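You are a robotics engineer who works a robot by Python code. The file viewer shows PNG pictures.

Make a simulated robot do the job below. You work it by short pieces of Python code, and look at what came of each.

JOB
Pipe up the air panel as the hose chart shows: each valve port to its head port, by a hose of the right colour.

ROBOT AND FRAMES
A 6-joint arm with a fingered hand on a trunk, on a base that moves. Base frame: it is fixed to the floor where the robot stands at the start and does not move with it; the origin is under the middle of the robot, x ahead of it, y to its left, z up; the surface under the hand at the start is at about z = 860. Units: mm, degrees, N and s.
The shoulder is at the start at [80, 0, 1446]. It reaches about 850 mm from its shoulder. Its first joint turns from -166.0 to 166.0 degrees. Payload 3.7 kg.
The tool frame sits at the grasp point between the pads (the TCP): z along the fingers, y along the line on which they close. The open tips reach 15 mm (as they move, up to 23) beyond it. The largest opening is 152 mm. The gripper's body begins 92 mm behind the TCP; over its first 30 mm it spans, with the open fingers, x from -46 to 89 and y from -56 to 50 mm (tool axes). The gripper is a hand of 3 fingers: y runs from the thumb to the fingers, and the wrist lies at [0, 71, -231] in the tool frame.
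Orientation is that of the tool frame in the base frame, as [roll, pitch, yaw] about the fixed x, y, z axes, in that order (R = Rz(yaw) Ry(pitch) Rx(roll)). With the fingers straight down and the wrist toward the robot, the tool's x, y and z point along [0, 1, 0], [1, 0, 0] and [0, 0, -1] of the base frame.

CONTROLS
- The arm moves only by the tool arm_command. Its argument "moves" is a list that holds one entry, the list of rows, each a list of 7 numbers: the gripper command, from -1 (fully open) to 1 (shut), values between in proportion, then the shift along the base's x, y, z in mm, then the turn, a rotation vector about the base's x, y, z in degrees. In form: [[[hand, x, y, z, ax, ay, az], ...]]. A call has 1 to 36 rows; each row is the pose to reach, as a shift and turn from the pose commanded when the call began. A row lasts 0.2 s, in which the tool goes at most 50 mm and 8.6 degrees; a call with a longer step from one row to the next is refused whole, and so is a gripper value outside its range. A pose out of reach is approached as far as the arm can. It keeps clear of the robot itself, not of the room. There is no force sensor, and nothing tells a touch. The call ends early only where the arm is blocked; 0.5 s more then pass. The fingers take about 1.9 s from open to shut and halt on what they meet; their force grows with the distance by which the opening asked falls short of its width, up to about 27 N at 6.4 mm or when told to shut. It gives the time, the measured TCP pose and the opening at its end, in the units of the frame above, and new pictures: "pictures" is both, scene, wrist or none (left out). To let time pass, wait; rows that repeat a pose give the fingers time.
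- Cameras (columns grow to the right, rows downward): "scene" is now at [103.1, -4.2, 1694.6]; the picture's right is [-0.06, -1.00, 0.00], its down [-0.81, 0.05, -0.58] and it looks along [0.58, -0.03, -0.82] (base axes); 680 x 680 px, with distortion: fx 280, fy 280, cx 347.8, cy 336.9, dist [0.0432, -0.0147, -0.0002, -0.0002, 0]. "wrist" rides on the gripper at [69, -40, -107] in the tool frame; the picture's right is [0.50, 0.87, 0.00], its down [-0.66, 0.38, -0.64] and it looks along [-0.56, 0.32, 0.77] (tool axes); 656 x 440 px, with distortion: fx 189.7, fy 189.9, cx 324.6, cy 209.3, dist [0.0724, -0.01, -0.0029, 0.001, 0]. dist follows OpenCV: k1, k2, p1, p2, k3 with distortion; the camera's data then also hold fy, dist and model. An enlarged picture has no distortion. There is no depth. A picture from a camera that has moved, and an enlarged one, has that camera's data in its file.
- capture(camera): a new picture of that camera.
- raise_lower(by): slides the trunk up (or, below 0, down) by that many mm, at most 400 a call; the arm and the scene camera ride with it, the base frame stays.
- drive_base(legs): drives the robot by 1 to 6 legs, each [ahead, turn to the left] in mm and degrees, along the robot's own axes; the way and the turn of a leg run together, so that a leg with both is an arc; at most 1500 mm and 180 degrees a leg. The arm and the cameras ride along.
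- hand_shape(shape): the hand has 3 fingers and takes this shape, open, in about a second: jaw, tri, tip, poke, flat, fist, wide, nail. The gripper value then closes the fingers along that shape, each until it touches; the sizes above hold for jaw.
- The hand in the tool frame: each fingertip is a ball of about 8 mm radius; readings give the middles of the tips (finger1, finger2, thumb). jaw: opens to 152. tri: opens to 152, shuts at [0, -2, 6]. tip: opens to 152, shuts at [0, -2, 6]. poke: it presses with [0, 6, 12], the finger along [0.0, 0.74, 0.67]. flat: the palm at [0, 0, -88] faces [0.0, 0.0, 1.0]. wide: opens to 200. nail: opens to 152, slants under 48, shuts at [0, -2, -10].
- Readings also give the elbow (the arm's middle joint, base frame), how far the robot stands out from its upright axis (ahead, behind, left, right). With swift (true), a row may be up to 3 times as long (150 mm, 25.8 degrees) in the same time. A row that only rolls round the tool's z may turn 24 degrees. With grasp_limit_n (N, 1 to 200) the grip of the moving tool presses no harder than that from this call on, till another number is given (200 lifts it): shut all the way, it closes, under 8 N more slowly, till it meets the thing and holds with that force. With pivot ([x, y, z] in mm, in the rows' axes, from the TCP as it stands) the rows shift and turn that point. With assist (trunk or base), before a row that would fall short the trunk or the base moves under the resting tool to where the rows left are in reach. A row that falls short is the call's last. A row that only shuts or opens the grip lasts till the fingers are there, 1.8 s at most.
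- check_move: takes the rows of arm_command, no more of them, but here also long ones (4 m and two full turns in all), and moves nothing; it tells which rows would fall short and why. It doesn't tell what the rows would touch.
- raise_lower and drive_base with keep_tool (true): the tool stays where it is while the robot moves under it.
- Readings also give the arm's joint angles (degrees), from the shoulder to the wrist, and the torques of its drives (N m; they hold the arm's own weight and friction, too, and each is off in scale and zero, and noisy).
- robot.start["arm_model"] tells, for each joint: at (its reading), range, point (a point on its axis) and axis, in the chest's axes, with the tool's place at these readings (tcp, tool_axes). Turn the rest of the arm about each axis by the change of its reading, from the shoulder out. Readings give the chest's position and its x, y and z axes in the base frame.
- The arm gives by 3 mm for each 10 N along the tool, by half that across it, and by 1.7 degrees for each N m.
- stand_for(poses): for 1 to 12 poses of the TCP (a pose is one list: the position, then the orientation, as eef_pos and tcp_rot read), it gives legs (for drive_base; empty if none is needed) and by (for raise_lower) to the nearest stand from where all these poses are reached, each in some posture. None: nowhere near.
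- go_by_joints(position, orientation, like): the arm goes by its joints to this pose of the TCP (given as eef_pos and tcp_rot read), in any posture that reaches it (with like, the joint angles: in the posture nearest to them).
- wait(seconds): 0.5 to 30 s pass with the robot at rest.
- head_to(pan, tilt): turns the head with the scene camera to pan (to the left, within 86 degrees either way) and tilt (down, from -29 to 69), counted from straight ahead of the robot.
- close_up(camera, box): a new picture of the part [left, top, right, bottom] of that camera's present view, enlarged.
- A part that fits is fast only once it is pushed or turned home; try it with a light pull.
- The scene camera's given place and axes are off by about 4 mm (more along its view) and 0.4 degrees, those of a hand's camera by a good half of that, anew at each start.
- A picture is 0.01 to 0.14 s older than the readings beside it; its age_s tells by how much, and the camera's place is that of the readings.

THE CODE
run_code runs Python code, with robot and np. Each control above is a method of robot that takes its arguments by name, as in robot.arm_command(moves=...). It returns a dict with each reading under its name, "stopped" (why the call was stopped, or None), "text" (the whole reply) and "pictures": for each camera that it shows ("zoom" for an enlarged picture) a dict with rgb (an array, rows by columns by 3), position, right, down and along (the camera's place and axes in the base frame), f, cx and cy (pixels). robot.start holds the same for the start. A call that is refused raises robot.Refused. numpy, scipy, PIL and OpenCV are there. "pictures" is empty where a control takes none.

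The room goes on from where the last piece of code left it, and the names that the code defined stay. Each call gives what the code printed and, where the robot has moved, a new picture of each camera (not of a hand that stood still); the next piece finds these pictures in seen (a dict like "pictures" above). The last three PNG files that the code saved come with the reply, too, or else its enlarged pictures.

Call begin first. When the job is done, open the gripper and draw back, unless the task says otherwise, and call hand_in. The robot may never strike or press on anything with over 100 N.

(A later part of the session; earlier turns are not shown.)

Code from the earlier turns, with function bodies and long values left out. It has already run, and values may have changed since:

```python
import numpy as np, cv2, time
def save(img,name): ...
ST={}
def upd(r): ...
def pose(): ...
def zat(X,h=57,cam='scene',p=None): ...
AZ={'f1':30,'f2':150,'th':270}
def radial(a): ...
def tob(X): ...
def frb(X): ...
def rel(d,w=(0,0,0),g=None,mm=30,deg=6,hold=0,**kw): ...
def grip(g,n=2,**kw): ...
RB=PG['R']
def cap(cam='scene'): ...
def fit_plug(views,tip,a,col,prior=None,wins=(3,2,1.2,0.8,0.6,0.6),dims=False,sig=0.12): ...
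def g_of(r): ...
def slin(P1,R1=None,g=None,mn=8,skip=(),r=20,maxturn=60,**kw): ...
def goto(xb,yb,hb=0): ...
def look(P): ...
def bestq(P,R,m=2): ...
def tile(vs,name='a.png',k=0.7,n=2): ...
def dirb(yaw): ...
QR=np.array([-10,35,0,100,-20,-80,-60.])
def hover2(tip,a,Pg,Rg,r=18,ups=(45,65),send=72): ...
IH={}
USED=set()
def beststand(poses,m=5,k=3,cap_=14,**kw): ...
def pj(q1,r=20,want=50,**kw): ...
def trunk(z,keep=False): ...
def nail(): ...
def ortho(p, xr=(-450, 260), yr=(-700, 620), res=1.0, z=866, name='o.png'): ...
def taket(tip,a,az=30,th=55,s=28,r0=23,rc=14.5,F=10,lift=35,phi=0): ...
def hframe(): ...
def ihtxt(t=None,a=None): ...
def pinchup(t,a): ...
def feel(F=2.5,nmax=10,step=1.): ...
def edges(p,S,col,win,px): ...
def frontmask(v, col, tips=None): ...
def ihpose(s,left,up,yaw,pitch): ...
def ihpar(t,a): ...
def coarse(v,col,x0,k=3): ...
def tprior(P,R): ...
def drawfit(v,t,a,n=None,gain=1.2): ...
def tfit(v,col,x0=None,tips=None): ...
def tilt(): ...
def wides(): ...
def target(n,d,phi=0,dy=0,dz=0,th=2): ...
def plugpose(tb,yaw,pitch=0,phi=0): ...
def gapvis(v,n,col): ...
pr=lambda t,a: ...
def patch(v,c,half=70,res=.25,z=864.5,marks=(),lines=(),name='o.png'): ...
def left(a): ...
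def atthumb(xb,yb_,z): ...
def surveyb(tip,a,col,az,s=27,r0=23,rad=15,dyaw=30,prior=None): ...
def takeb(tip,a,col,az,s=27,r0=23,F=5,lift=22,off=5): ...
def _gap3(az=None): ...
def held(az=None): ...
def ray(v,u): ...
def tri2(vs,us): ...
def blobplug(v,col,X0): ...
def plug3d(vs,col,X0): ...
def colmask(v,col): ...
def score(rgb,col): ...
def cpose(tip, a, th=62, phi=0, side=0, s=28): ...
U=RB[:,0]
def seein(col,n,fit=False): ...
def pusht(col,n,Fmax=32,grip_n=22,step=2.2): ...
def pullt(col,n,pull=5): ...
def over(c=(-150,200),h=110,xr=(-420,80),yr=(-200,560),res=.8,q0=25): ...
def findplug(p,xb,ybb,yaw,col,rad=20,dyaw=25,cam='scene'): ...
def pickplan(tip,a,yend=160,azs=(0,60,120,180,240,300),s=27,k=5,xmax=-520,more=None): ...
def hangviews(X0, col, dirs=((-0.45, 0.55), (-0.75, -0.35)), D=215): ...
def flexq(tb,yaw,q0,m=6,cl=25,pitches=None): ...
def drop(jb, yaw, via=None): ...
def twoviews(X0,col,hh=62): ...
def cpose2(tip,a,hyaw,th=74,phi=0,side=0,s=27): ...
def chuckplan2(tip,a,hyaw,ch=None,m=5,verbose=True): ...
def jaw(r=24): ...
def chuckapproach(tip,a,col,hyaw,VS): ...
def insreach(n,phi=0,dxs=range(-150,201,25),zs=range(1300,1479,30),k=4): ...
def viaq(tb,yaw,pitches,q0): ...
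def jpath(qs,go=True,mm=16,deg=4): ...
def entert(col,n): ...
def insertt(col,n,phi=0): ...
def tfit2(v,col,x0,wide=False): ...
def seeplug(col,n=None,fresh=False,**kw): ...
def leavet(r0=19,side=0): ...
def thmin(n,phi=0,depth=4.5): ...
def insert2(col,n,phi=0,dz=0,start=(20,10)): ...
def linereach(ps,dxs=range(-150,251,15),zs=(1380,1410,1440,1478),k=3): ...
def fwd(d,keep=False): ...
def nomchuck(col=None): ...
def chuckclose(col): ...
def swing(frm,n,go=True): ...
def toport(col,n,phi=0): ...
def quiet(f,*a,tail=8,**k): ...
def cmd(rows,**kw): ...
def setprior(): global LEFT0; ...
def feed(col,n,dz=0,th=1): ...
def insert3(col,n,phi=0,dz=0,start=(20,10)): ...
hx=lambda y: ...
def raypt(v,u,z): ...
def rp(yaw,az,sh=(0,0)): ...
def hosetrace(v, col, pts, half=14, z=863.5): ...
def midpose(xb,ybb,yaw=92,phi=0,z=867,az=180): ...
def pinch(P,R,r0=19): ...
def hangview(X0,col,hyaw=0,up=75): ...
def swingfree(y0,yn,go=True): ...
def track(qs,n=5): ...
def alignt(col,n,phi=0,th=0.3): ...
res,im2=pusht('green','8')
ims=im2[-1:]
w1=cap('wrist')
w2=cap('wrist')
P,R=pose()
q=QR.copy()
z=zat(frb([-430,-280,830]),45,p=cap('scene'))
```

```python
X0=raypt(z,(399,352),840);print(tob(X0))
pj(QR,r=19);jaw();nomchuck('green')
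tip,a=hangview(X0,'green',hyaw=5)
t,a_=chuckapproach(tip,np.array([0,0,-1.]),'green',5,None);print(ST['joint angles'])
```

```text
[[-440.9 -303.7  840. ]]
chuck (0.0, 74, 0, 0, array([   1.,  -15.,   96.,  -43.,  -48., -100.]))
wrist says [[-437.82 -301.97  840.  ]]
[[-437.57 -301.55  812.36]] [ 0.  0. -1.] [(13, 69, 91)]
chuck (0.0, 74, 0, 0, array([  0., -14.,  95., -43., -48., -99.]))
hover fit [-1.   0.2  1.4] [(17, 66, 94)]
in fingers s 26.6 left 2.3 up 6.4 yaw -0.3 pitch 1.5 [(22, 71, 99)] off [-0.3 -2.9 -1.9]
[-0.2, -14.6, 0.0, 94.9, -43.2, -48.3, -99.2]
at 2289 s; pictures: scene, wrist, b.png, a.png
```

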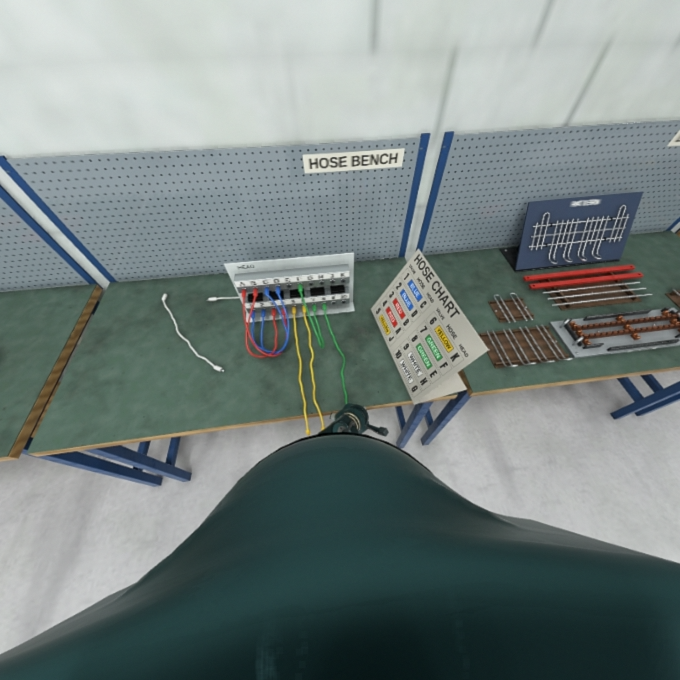

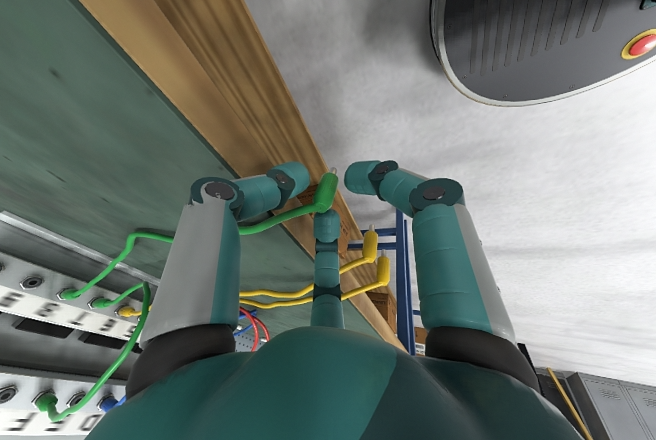

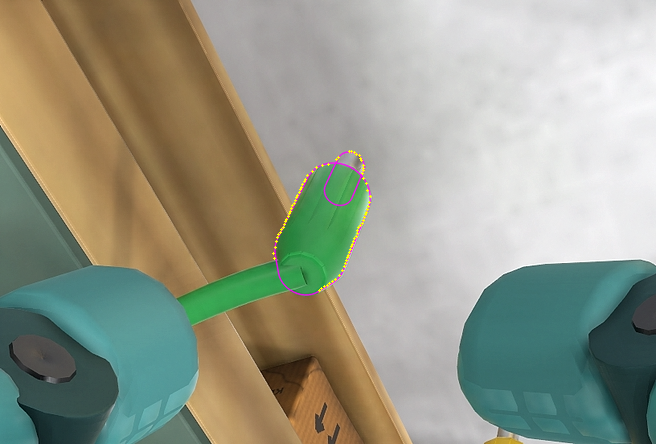

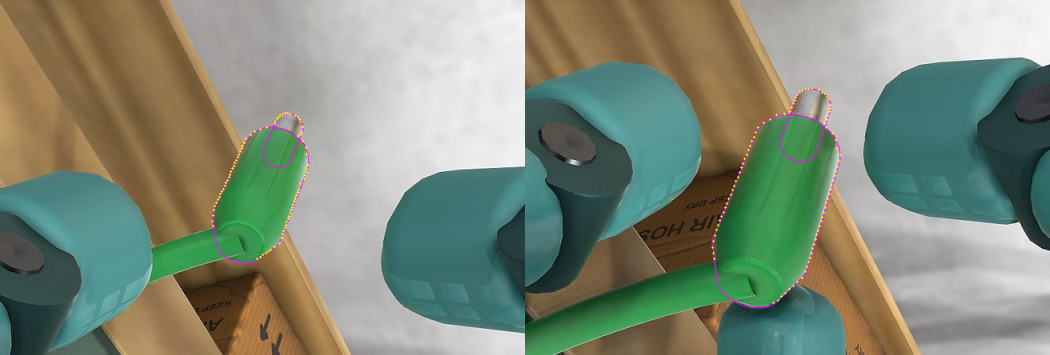

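```python
IH['off']=IH['off']-1.0*pose()[1][:,2]
chuckclose('green')
quiet(swing,'8','E')
toport('green','E')
```

```text
[[11.2, 6.0, 6.5], [-11.3, 6.9, 6.0], [-1.2, -10.7, 5.6]] 9.6
ih s 25.1 left -0.6 up 6.1 yaw -1.6 pitch -0.7(14, 22)
[   7.   11.    0.   96.  -28. -105. -111.] -68 -30
[  20.   25.    0.   75.   -1. -109. -121.] -40 -45
[  33.   24.    0.   70.   29. -103. -108.] -15 -60
[  28.   22.    0.   52.   72. -104.  -49.] 15 0
clear 41.8 len/az/off [(396, 200, 101), (388, 192, 96), (381, 185, 93), (376, 179, 91), (368, 180, 89), (361, 181, 88), (355, 182, 88), (350, 185, 90)
  via ([-175, np.float64(-141.99829182613607), 1088], 8) pitch 0 roll 0 [ -1.   5.   0.  96.  51. -57.  14.]
  clear 117.3 135.6 yaw change -37
(-16.1, 0, 1360, 26, [-4.0, 27.0, 81.0, 40.0, -55.0, 28.0], [-3.0, 42.0, 49.0, 51.0, -43.0, 12.0])
(-20.0, 0, 1360, 26, [-4.0, 27.0, 81.0, 40.0, -55.0, 28.0], [-3.0, 42.0, 49.0, 51.0, -43.0, 12.0])
  pose [ -4.  22.   0.  95.  36. -61.  35.]
  pose [ -4.  26.   0.  82.  40. -55.  29.]
  clear 191.8 62.8 yaw change -8
ih s 25.6 left -0.6 up 5.9 yaw -1.3 pitch -3.9(13, 14) e [-48.4   0.1  20.3] yaw 0.3 pitch -3.3 cam 12
at 2319 s; pictures: scene, wrist, b.png
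```

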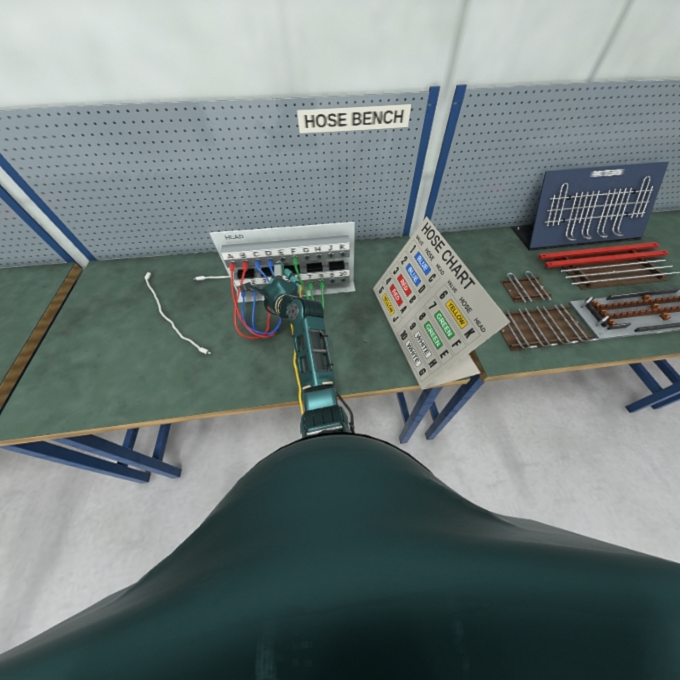

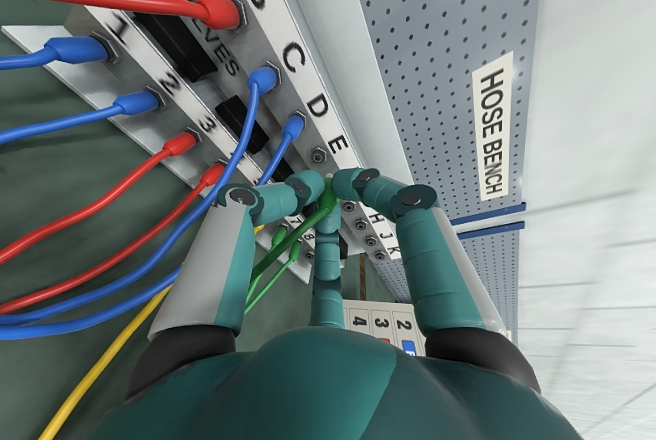

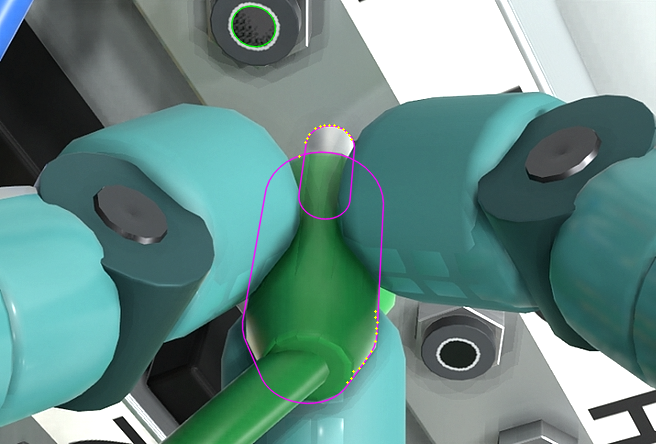

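```python
setprior()
ok=quiet(insertt,'green','E')
```

```text
prior -0.7 6.9
ih s 25.5 left -0.6 up 6.0 yaw -1.4 pitch -3.9(13, 14) e [-48.5   0.2  20.4] yaw 0.3 pitch -3.3 cam 12
ih s 25.5 left -0.6 up 6.0 yaw -1.4 pitch -4.0(12, 12) e [-26.    0.8   8.7] yaw -0.3 pitch 0.2 cam 10
ih s 25.4 left -0.5 up 6.0 yaw -1.3 pitch -4.0(15, 17) e [-14.9  -0.1   1.9] yaw 0.3 pitch 0.4 cam 8
spread [0.1 0.1 0.  0.  0.1]
  e [-8.1  0.4 -0.7] yp -0.1 0.3 exp 19.8 gap [] F [0. 0. 0.] cam 7
  e [-2.5 -0.8  1.1] yp -0.0 0.3 exp 14.2 gap [16.  14.9 14.5 14.3 13.6] F [0. 0. 0.] cam 7
  e [-1.5  0.1 -0.4] yp 0.0 0.3 exp 13.2 gap [13.7 13.  13.4 13.5 13.4] F [-2.6 -0.7  0.3] cam 7
  e [0.9 0.3 0.4] yp -0.0 0.3 exp 10.8 gap [10.8 10.3 10.4 10.4 10.1] F [ 0.2 -0.5 -0.6] cam 7
  e [1.2 0.2 0.1] yp 0.0 0.3 exp 10.5 gap [10.8 10.3 10.3 10.4 10.1] F [-2.7 -0.6 -0. ] cam 7
  e [3.3 0.3 0.2] yp 0.0 0.3 exp 8.4 gap [8.7 8.3 8.4 8.1] F [-7.5 -1.1  0.1] cam 7
NOT ENTERED
at 2327 s; pictures: scene, wrist, a.png
```

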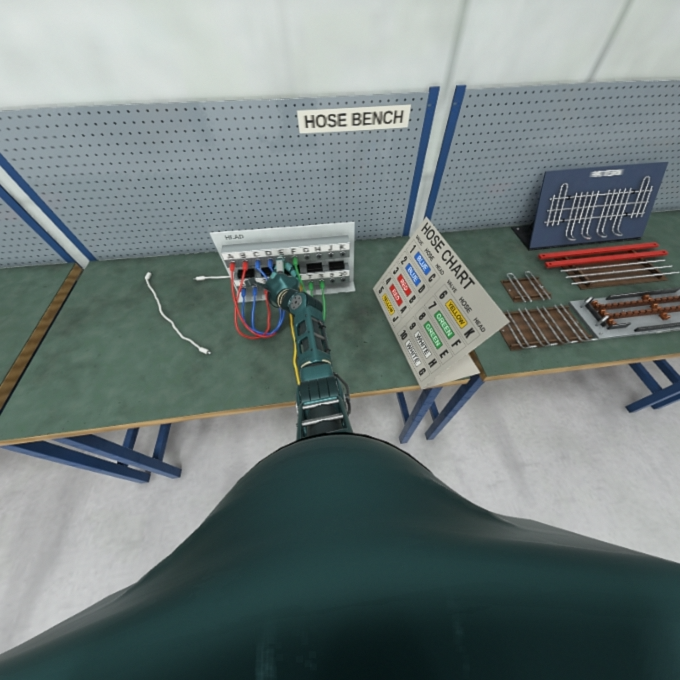

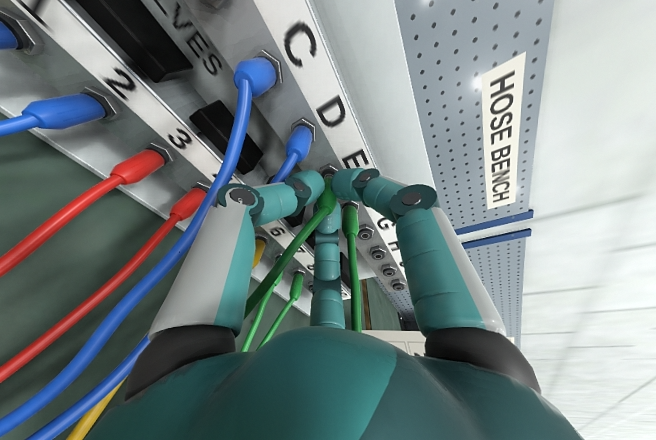

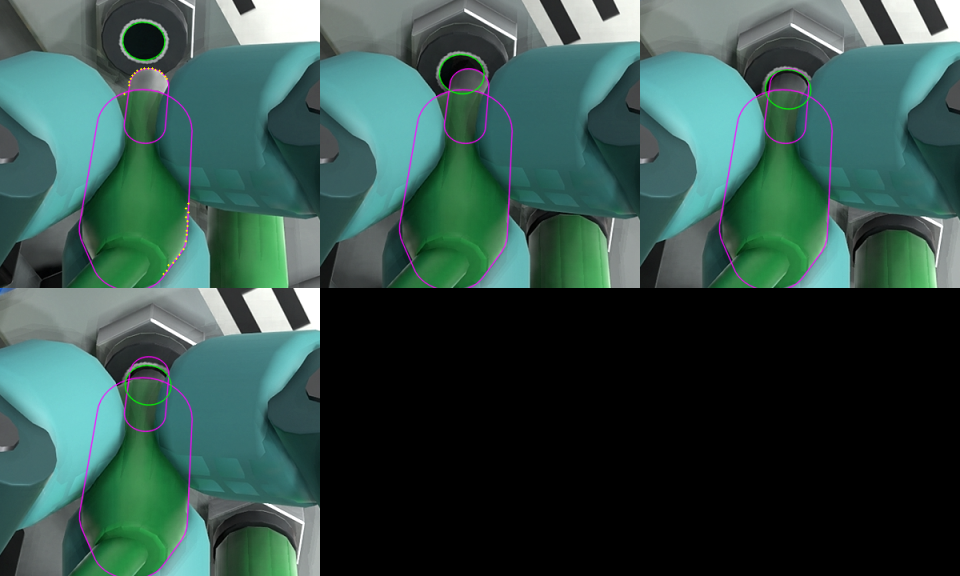

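```python
res,im2=pusht('green','E');print(res)
ims=im2[-1:]
if res=='home': ok=pullt('green','E');ims.append(IH['im'])
tile(ims,k=1,n=2)
```

```text
e [5.5 0.1 0.2] yp 0.1 0.4 exp 6.2 gap [7.1 7.1 6.7 6.8] F [-6.3 -0.5  0.8] cam 7
  e [6.2 0.1 0.2] yp 0.1 0.2 exp 5.5 gap [6.7 6.2 6.2 6. ] F [-8.7 -0.2  0.9] cam 7
  e [7.2 0.1 0.2] yp 0.1 0.2 exp 4.5 gap [5.7 5.8 5.1] F [-13.5  -0.7   1.4] cam 6
  e [8.1 0.1 0.5] yp 0.2 0.2 exp 3.6 gap [5.1 4.6 4.5] F [-14.3  -0.1   0. ] cam 7
  e [11.1  0.3  0.2] yp 0.1 0.2 exp 0.6 gap [1.8 1.1 1.1] F [-15.5  -0.7   0.8] cam 6
  e [12.5  0.2  0.4] yp 0.2 0.1 exp -0.8 gap [-0.2 -0.4] F [-17.   -0.9   0.7] cam 7
  e [12.7  0.3  0.3] yp 0.2 0.1 exp -1.0 gap [0.4 0.4] F [-19.8   0.1   0.8] cam 7
home
  e [ 8.6 -0.5  1. ] yp -0.0 0.2 exp 3.1 gap [3.5 2.7 2.5 2.1] F [ 6.1  0.8 -0.7] cam 7
CHECK E
at 2338 s; pictures: scene, wrist, a.png
```

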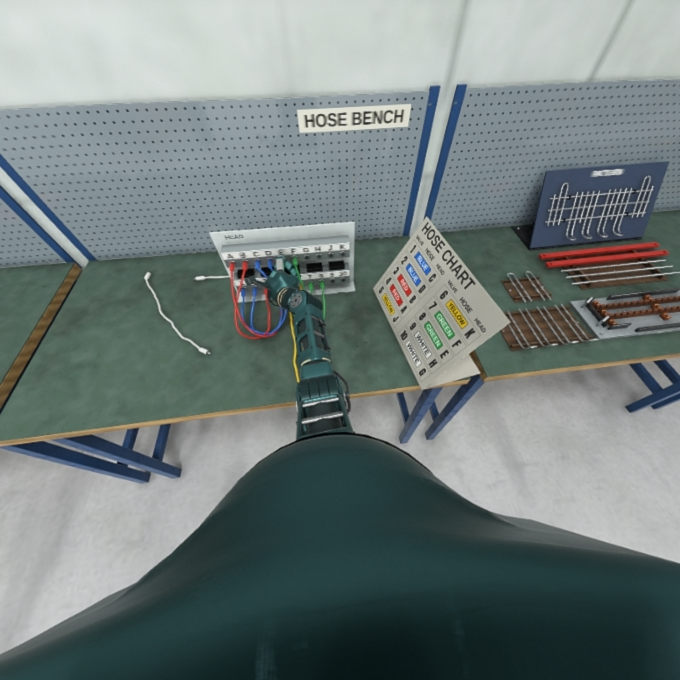

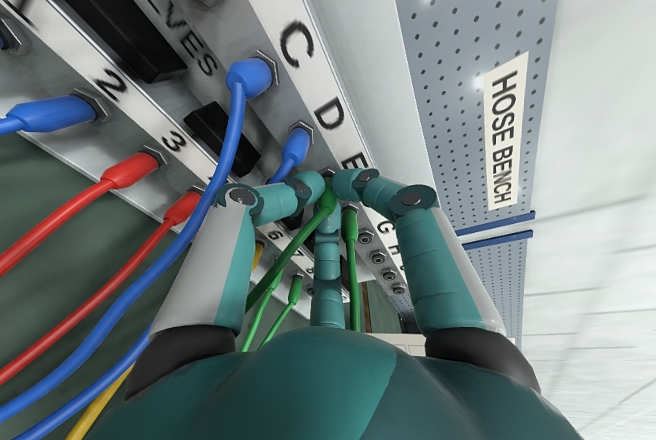

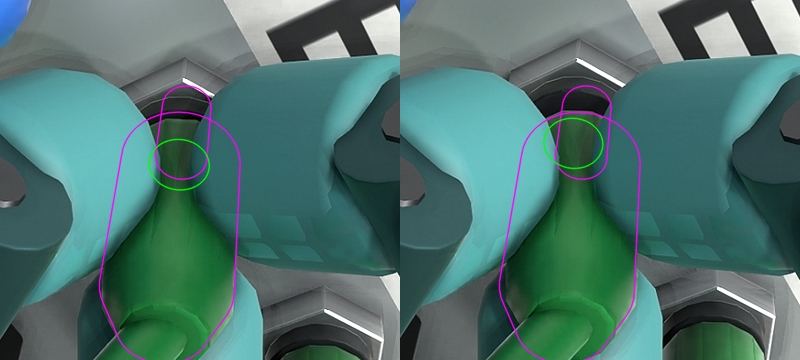

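```python
seein('green','E')
res,im2=pusht('green','E');print(res)
ims=im2[-1:]
if res=='home':
    F=IH['F']
    for i in range(14):
        rel(RB@np.r_[-2.5,np.clip(0.3*F[1:],-1,1)],hold=2);g=seein('green','E');F=IH['F']
        if F[0]>0.5 or g>1.2: break
    ims.append(IH['im'])
tile(ims,k=1,n=2)
```

```text
e [ 8.8 -0.3  0.8] yp -0.0 0.2 exp 2.9 gap [3.5 3.  2.6 2.3] F [ 0.1 -0.1 -0.3] cam 7
  e [ 9.  -0.2  0.9] yp -0.0 0.2 exp 2.7 gap [3.5 3.  2.6 2.3] F [-2.8 -0.6 -0.9] cam 7
  e [ 9.2 -0.2  0.9] yp 0.0 0.1 exp 2.5 gap [3.4 3.1 2.7] F [-6.2 -0.3 -1. ] cam 7
  e [9.5 0.1 0.8] yp -0.0 0.2 exp 2.2 gap [2.5 2.4 2.3] F [-11.6  -1.5   0.2] cam 7
  e [10.3  0.   0.6] yp 0.1 0.2 exp 1.4 gap [2.7 2.  1.8] F [-14.9  -1.2   0.6] cam 7
  e [12.4  0.1  0.4] yp 0.1 0.2 exp -0.7 gap [ 0.6  0.  -0.2] F [-16.8  -0.6   0.9] cam 7
  e [12.5  0.   0.5] yp 0.2 0.2 exp -0.8 gap [ 0.7 -0.1 -0.2] F [-18.    0.4   0.2] cam 7
home
  e [12.3 -0.   0.5] yp 0.2 0.1 exp -0.6 gap [ 0.7  0.3 -0.2] F [-16.2   0.1   0.2] cam 7
  e [12.1 -0.   0.6] yp 0.2 0.2 exp -0.4 gap [ 0.6 -0.2 -0.2] F [-13.7  -0.    0.3] cam 7
  e [11.9 -0.1  0.7] yp 0.2 0.2 exp -0.2 gap [ 0.6  0.4 -0.1] F [-7.4  1.1 -1.1] cam 7
  e [11.5 -0.2  0.8] yp 0.1 0.2 exp 0.2 gap [0.8 0.  0. ] F [-2.   0.3 -1.1] cam 7
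  e [11.2 -0.2  0.7] yp -0.0 0.3 exp 0.5 gap [ 0.8  0.3 -0.1] F [ 0.7 -0.2 -0.1] cam 7
at 2346 s; pictures: scene, wrist, a.png
```

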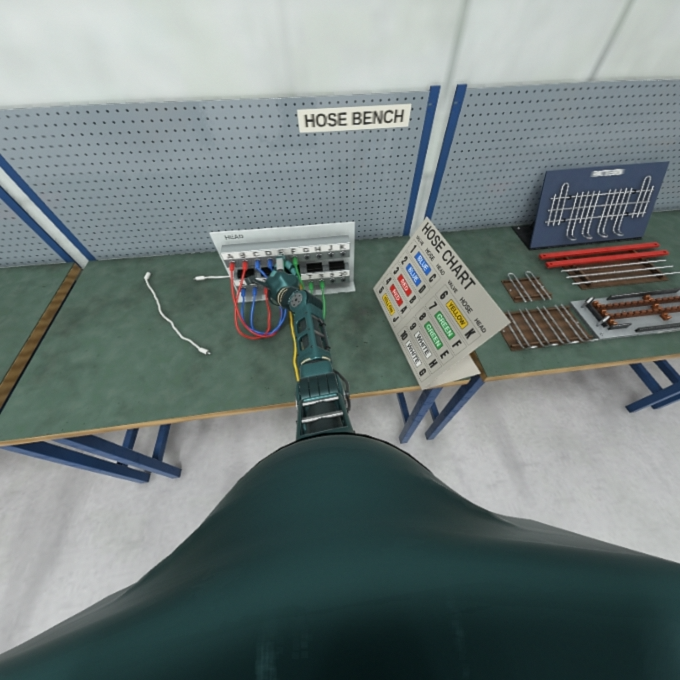

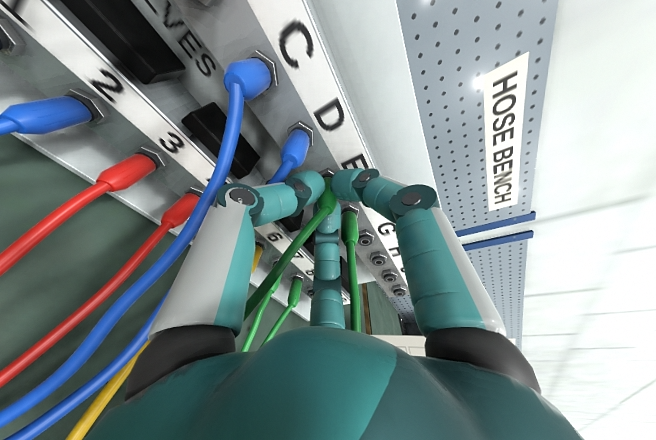

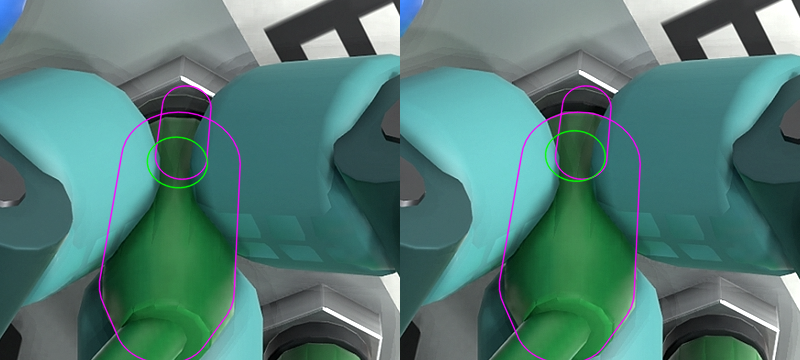

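```python
USED.add('E');rel(3*U,mm=2,hold=1)
grip(g_of(18),n=4,grasp_limit_n=200);rel(-30*U,mm=5);rel(-35*U+[0,0,6],mm=6,hold=1);w1=cap('wrist')
rel(RB@[-25,6,20],mm=6,hold=1);save(w1['rgb'],'a.png')
```

```text
at 2353 s; pictures: scene, wrist, a.png
```

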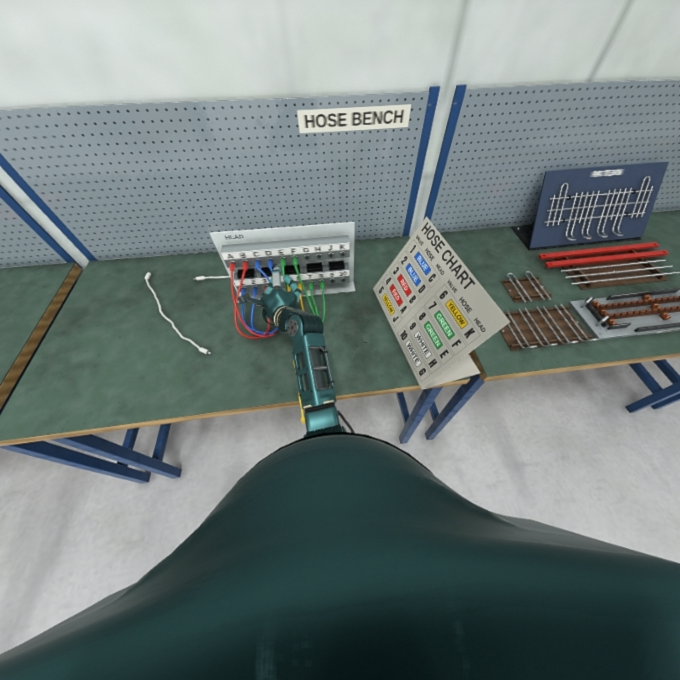

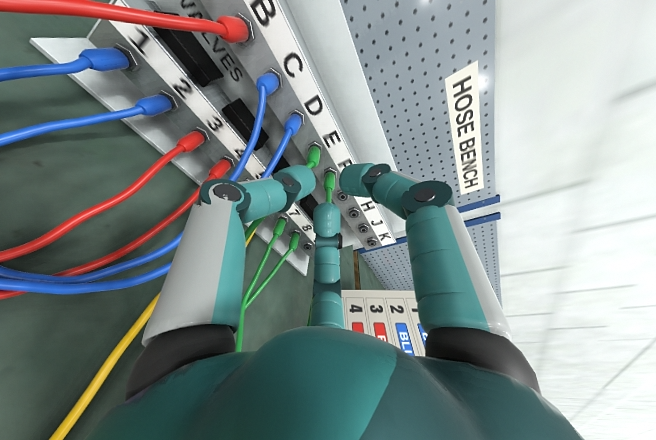

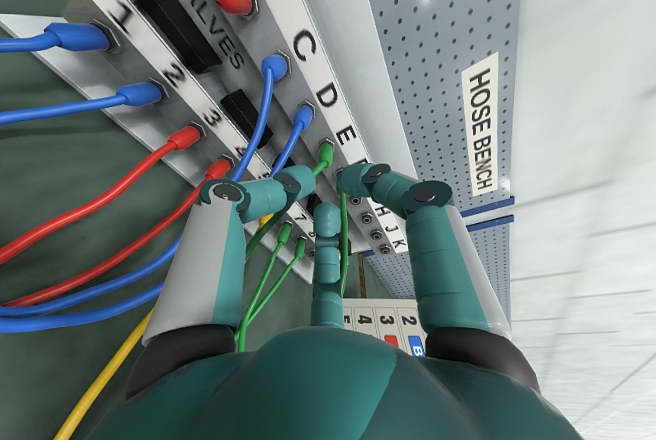

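```python
P,R=pose();slin(P+RB@[-5,8,75],R,r=18,mm=12,mn=3)
trunk(1478);q=QR.copy();q[0]=25;pj(q,r=18)
look(frb([0,200,870]));z=zat(frb([0,230,870]),100,p=cap('scene'));ortho(z,(-330,290),(-150,560),.8)
```

```text
at 2364 s; pictures: scene, wrist, o.png
```

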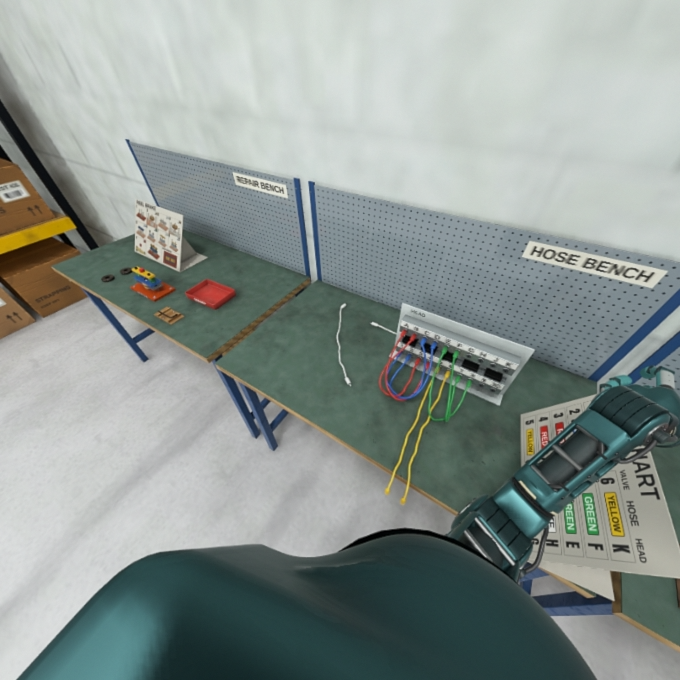

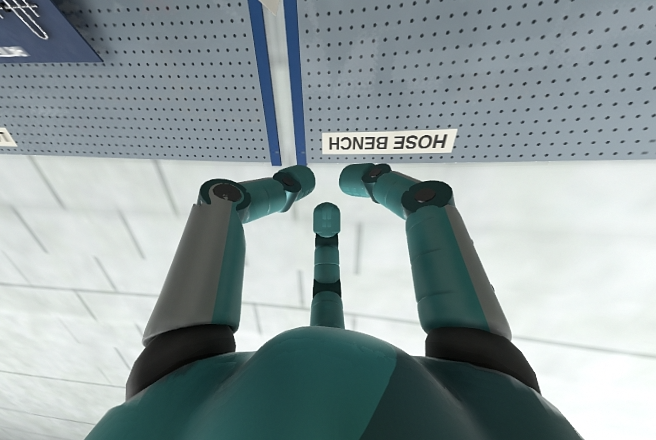

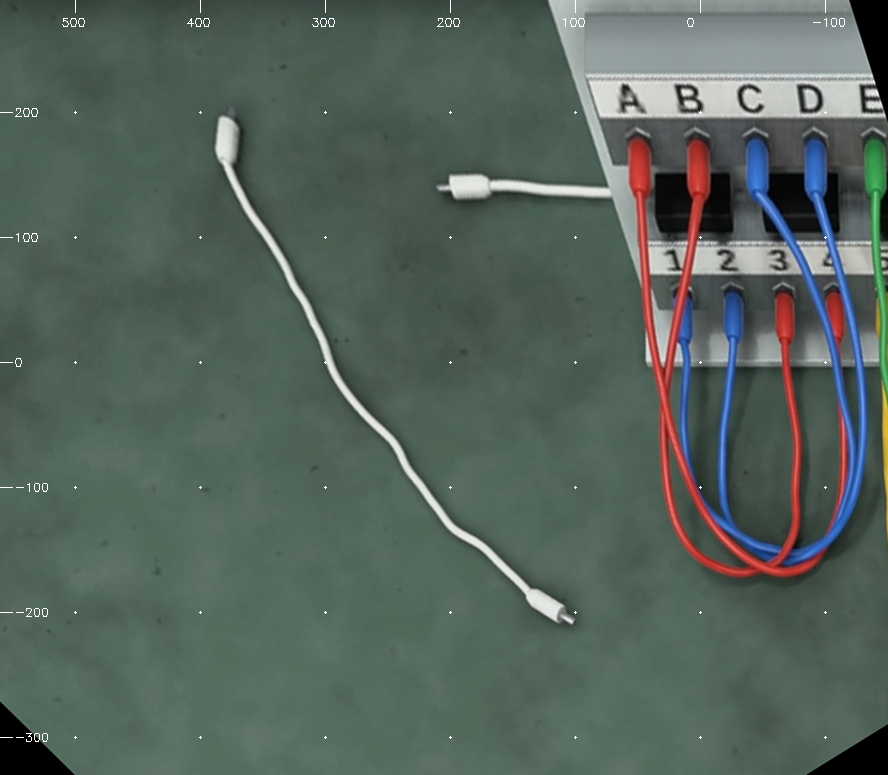

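```python
IH.clear()
for az in (0,60,120,180,240,300):
    ps=[midpose(-133,193,-135,az=az),midpose(-133,193,-135,az=az,z=910),midpose(-250,150,-155,az=az,z=900),midpose(-368,120,-170,az=az,z=890),midpose(-368,120,-170,az=az,z=930)]
    o=[s for s in beststand(ps,m=6,k=30,xs=range(-850,-699,30),ys=range(-40,321,40),zs=(1410,1478)) if abs(s[5][0][5]-s[5][-1][5])<100]
    print(az,o[:1])
```

```text
0 [(-700, 160, 1478, 18, 0, [[-11, 31, 41, -41, -55, -104], [-11, 27, 58, -36, -65, -114], [-10, 8, 85, -39, -82, -103], [-8, -9, 102, -40, -90, -93], [-8, -10, 110, -40, -97, -99]])]
60 [(-700, 320, 1410, 14, 0, [[19, 27, 64, 25, -58, 138], [19, 26, 74, 23, -67, 143], [29, 8, 99, 16, -70, 156], [44, -6, 113, 16, -70, 156], [44, -4, 121, 15, -79, 158]])]
120 [(-730, 40, 1410, 15, 0, [[-10, 43, 34, 41, -64, 100], [-10, 39, 51, 37, -74, 109], [-9, 11, 95, 28, -77, 135], [-10, -11, 118, 20, -72, 149], [-10, -9, 125, 19, -81, 153]])]
180 []
240 []
300 []
at 2364 s; pictures: none, as the robot has not moved
```

```python
pj(QR,r=18);nail();goto(-712,160,0)
P,R=midpose(-133,193,-135,az=0)
Ph=hover2(frb([-133,193,867])+25*dirb(-135),dirb(-135),P,R,19,send=50);print(tob(Ph))
pj(bestq(Ph,R),r=19,g=g_of(19),want=30);rel([0,0,0],hold=2)
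v=zat(frb([-133,193,866]),100,'wrist');print(hosetrace(v,'white',[(-121,208),(-133,193),(-143,178)]))
patch(v,[-133,193,866],70,res=.3,marks=[(P+R@(radial(k)*19),8) for k in AZ.values()]);
```

```text
base [-710.08  149.63   -0.84]
[[-114.62  202.9   902.  ]]
[(array([-121.88,  208.7 ]), np.float64(4.0)), (array([-135.62,  194.92]), np.float64(3.75)), (array([-144.25,  178.83]), np.float64(5.25))]
at 2384 s; pictures: scene, wrist, o.png
```

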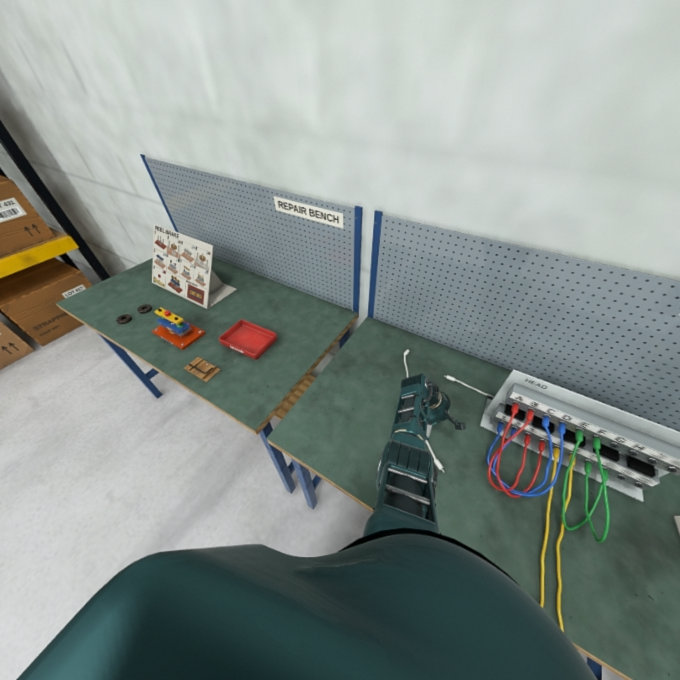

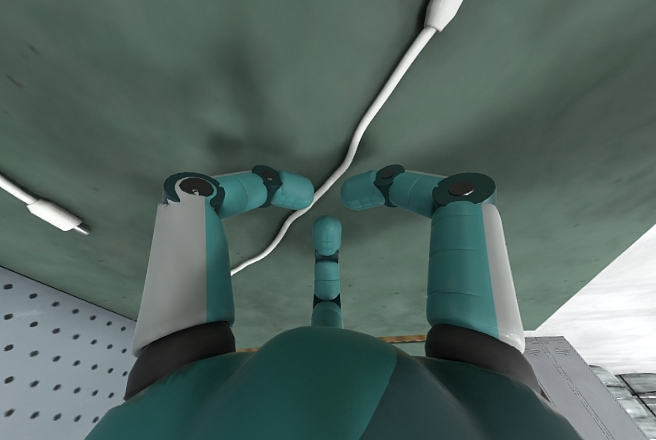

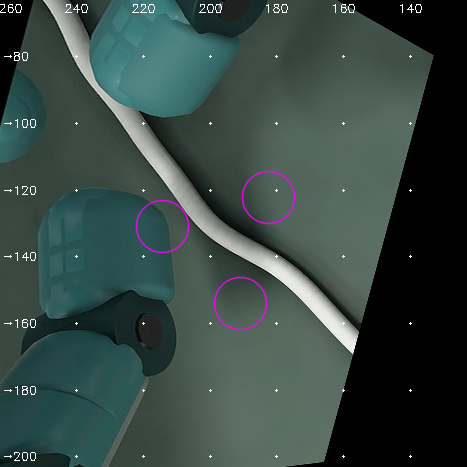

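```python
P,R=midpose(-135.5,195.5,-131,az=0);pinch(P,R)
rel([0,0,30],mm=8,hold=1);w1=cap('wrist')
for w_ in ((-200,165,-145,912),(-290,135,-160,908),(-366,120,-170,895)):
    slin(*midpose(w_[0],w_[1],w_[2],az=0,z=w_[3]),r=12,mm=10,deg=4)
rel([0,0,0],hold=3);save(w1['rgb'],'a.png')
```

```text
touch [(870.6, 0.0), (868.5, 0.2), (868.7, 0.6), (868.7, 1.8), (868.0, 3.6)]
[[8.9, 5.7, -9.1], [-10.9, 5.9, -9.1], [-0.1, -12.0, -9.2]] 5.5
[[8.9, 5.3, -8.8], [-10.0, 5.0, -9.7], [-0.5, -11.3, -9.3]] 1.3
at 2402 s; pictures: scene, wrist, a.png
```

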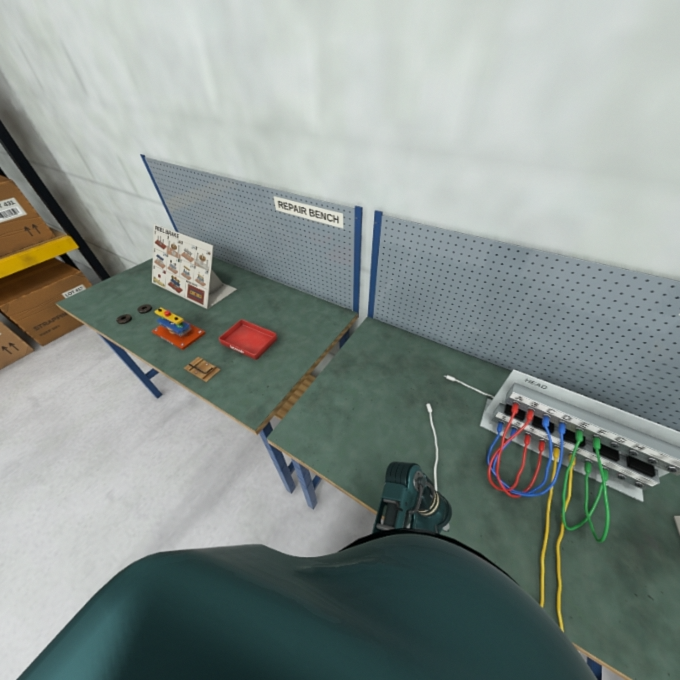

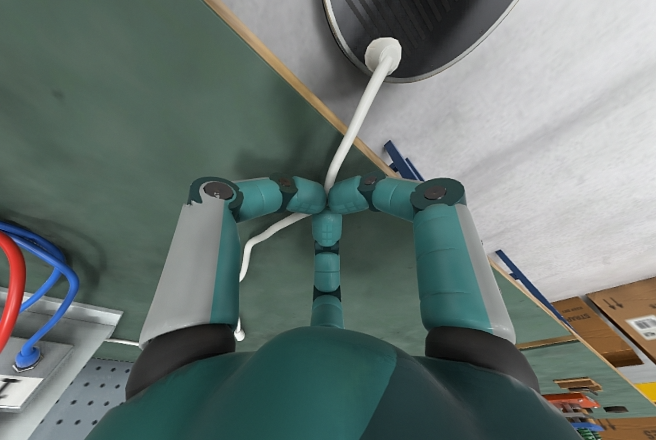

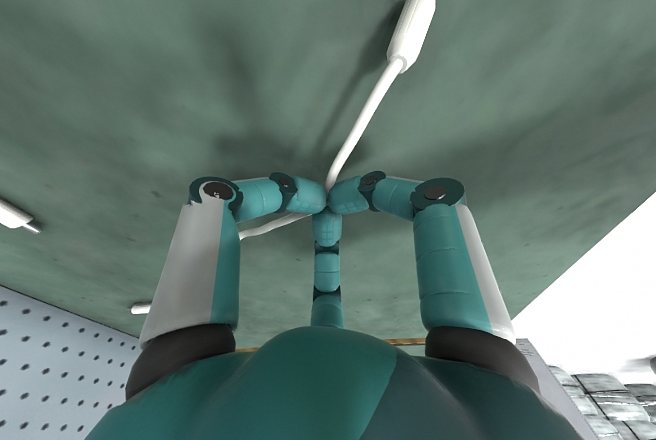

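```python
slin(*midpose(-368,120,-170,az=0,z=871),r=12,mm=5,mn=1,hold=1)
grip(g_of(19),n=3,grasp_limit_n=200);upd(robot.wait(seconds=1))
rel([0,0,45],mm=8,hold=2);w1=cap('wrist')
P,R=pose();slin(P+RB@[40,0,60],R,r=19,mm=20)
pj(QR,r=19);fwd(-120);jaw();nomchuck('white')
q=QR.copy();q[0]=30;pj(q,r=24);look(frb([-430,110,830]))
z=zat(frb([-435,105,835]),40,p=cap('scene'));tile([w1['rgb'],cv2.resize(z['rgb'],(440,440))],k=1)
```

```text
base [-824.7  151.    -0.7] None
at 2424 s; pictures: scene, wrist, a.png
```

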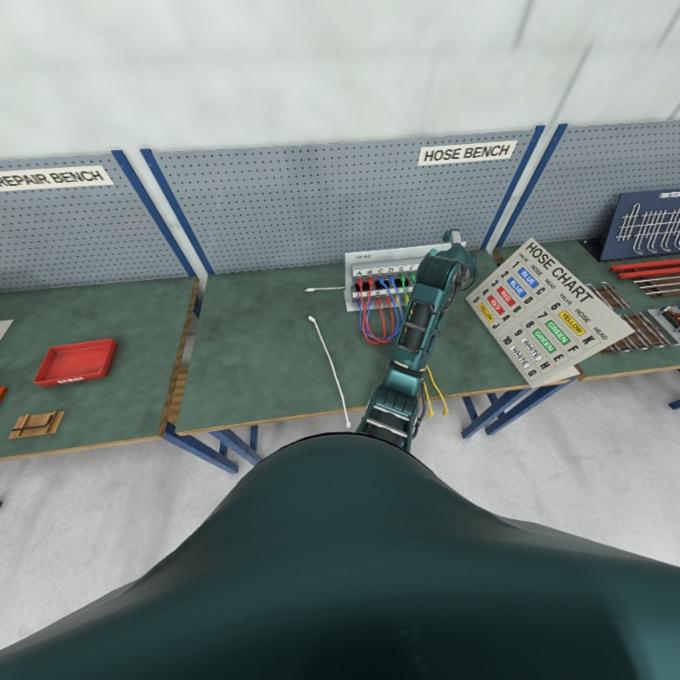

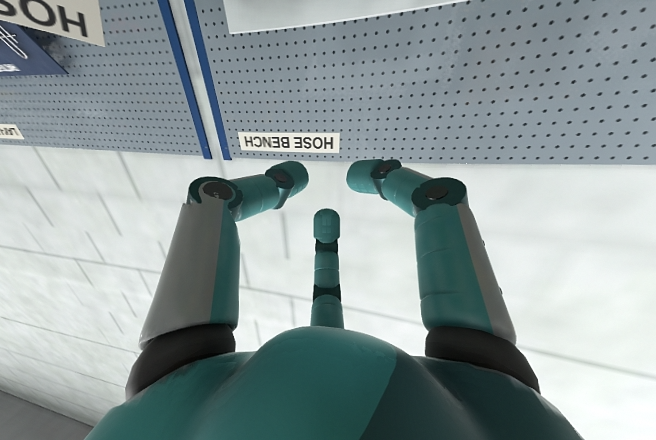

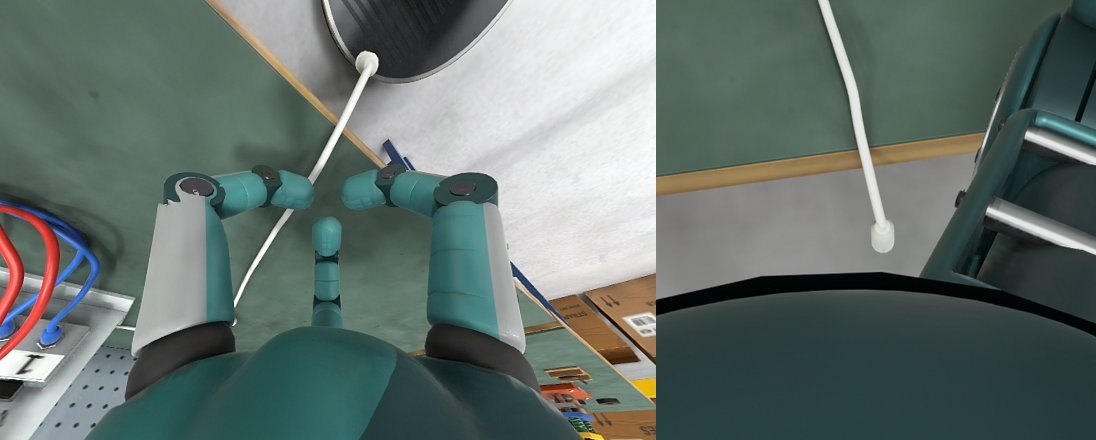

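```python
X0=raypt(z,(349,366),840);print(tob(X0));dn=np.array([0,0,-1.])
pj(QR,r=24)
b=chuckplan2(X0+24*dn,dn,17);Pg,Rg=cpose2(X0+24*dn,dn,17,*b[1:4]);Ph=Pg-65*Rg[:,2]
pj(bestq(Ph,Rg),r=28,want=30,g=g_of(28));rel([0,0,0],hold=2)
v=zat(X0,62,'wrist')
t,a,info=fit_plug([v],X0+26*dn,dn,'white',wins=(5,4,3,2,1.2,.8),prior=lambda t,x:np.r_[(t[2]-X0[2]+26)/4,(x-dn)*20]);print(tob(t),a,info)
tile([drawfit(v,t,a),v['rgb']],k=1)
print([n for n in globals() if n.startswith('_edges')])
import glob
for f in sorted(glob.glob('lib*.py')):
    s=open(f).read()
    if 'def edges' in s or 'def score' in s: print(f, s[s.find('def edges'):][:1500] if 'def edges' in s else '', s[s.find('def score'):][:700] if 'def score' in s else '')
```

```text
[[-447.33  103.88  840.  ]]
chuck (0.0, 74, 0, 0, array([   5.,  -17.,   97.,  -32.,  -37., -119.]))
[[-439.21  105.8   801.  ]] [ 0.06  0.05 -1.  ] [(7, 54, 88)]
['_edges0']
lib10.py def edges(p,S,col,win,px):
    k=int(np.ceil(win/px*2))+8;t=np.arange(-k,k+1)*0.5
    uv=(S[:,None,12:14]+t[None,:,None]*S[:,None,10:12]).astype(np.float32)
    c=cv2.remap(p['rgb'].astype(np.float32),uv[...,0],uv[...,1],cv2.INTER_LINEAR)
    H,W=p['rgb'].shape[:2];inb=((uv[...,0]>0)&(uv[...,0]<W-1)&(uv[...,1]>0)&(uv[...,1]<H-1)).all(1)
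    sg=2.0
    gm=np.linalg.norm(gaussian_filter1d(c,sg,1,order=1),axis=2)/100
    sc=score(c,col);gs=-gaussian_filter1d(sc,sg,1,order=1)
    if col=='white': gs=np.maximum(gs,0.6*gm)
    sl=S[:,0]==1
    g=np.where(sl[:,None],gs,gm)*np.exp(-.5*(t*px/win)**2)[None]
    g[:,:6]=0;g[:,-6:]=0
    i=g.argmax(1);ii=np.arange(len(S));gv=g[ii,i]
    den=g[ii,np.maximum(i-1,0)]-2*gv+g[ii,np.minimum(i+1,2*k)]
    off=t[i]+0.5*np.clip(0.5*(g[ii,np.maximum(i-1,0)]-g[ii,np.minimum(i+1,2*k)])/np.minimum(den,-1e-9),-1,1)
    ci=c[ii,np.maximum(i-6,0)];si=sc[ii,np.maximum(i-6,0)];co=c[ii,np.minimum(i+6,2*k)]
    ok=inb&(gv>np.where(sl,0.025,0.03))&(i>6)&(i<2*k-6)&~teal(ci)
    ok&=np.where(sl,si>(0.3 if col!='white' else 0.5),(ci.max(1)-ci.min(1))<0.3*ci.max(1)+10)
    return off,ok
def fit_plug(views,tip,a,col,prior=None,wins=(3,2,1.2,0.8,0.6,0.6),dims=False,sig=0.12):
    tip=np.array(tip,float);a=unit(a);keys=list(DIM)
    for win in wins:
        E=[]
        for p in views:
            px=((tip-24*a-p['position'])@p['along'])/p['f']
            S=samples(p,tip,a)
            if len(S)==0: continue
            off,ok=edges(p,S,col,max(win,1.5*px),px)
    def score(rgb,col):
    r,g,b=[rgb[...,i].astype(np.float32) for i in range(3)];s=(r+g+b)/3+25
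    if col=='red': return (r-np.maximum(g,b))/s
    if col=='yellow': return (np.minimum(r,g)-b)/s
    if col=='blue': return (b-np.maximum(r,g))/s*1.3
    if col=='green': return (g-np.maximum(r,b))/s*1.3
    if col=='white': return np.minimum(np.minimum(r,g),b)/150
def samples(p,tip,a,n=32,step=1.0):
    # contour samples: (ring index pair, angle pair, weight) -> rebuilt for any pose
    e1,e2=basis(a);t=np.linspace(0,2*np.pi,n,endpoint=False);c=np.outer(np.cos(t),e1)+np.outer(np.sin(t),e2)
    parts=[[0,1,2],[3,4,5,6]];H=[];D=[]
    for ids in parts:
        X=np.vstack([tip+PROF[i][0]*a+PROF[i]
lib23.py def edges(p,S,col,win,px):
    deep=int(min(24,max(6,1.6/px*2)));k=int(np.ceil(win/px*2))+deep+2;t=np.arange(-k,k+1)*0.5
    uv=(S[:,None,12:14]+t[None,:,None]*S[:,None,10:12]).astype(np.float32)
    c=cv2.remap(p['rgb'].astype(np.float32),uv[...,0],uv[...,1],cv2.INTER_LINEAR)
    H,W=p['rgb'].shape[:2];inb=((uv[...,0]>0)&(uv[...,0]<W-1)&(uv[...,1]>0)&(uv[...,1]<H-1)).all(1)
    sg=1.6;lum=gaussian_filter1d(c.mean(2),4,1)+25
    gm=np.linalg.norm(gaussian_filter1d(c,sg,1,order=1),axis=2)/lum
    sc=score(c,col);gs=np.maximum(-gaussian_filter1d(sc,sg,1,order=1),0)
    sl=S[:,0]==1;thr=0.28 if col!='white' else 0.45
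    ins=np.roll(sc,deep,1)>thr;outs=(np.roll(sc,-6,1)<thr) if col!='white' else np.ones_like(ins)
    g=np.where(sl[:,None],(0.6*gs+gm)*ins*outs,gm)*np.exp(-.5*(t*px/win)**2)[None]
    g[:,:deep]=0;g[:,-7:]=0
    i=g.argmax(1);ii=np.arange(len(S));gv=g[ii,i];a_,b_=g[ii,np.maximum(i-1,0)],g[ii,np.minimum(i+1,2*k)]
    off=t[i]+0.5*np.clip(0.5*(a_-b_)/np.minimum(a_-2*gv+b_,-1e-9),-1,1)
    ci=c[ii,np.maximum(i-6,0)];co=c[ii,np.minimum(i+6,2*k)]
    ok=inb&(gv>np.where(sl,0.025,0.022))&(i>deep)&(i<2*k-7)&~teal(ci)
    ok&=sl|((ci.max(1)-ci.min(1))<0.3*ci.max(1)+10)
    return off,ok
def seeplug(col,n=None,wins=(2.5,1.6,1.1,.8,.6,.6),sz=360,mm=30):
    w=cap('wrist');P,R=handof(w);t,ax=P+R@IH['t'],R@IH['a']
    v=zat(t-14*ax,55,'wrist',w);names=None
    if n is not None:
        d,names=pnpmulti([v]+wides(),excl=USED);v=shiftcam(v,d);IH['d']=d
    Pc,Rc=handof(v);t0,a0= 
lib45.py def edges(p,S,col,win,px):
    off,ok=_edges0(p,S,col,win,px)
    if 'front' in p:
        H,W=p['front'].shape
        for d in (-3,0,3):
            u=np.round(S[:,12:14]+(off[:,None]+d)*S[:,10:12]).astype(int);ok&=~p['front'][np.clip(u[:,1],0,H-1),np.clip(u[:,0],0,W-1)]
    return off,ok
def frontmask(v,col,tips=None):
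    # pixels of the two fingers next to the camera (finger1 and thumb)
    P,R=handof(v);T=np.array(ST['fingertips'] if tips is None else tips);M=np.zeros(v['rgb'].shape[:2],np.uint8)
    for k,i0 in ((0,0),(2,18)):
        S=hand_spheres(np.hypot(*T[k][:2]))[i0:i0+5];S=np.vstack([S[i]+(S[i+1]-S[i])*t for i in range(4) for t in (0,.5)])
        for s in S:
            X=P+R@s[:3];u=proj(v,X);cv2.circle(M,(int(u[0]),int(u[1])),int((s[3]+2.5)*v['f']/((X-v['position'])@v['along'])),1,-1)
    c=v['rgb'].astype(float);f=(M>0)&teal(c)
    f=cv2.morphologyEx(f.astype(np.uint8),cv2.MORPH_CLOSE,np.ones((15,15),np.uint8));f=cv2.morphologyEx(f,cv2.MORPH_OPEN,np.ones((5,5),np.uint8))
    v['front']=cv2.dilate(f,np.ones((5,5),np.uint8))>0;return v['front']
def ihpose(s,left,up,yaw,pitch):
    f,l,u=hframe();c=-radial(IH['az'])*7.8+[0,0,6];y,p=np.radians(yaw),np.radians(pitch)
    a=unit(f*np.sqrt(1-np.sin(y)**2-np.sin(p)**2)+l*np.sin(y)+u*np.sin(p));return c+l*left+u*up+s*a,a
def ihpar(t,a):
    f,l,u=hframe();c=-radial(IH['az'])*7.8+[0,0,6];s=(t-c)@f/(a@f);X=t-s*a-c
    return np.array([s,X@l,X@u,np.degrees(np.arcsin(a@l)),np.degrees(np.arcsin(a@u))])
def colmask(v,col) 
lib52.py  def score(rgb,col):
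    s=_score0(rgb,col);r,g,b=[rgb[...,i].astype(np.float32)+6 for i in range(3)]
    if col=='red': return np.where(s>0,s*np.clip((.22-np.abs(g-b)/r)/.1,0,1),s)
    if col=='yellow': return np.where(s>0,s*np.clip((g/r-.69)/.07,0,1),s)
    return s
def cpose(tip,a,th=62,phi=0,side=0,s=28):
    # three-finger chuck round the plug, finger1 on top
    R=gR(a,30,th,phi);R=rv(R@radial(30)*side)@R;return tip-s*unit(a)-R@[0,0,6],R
at 2433 s; pictures: scene, wrist, a.png
```

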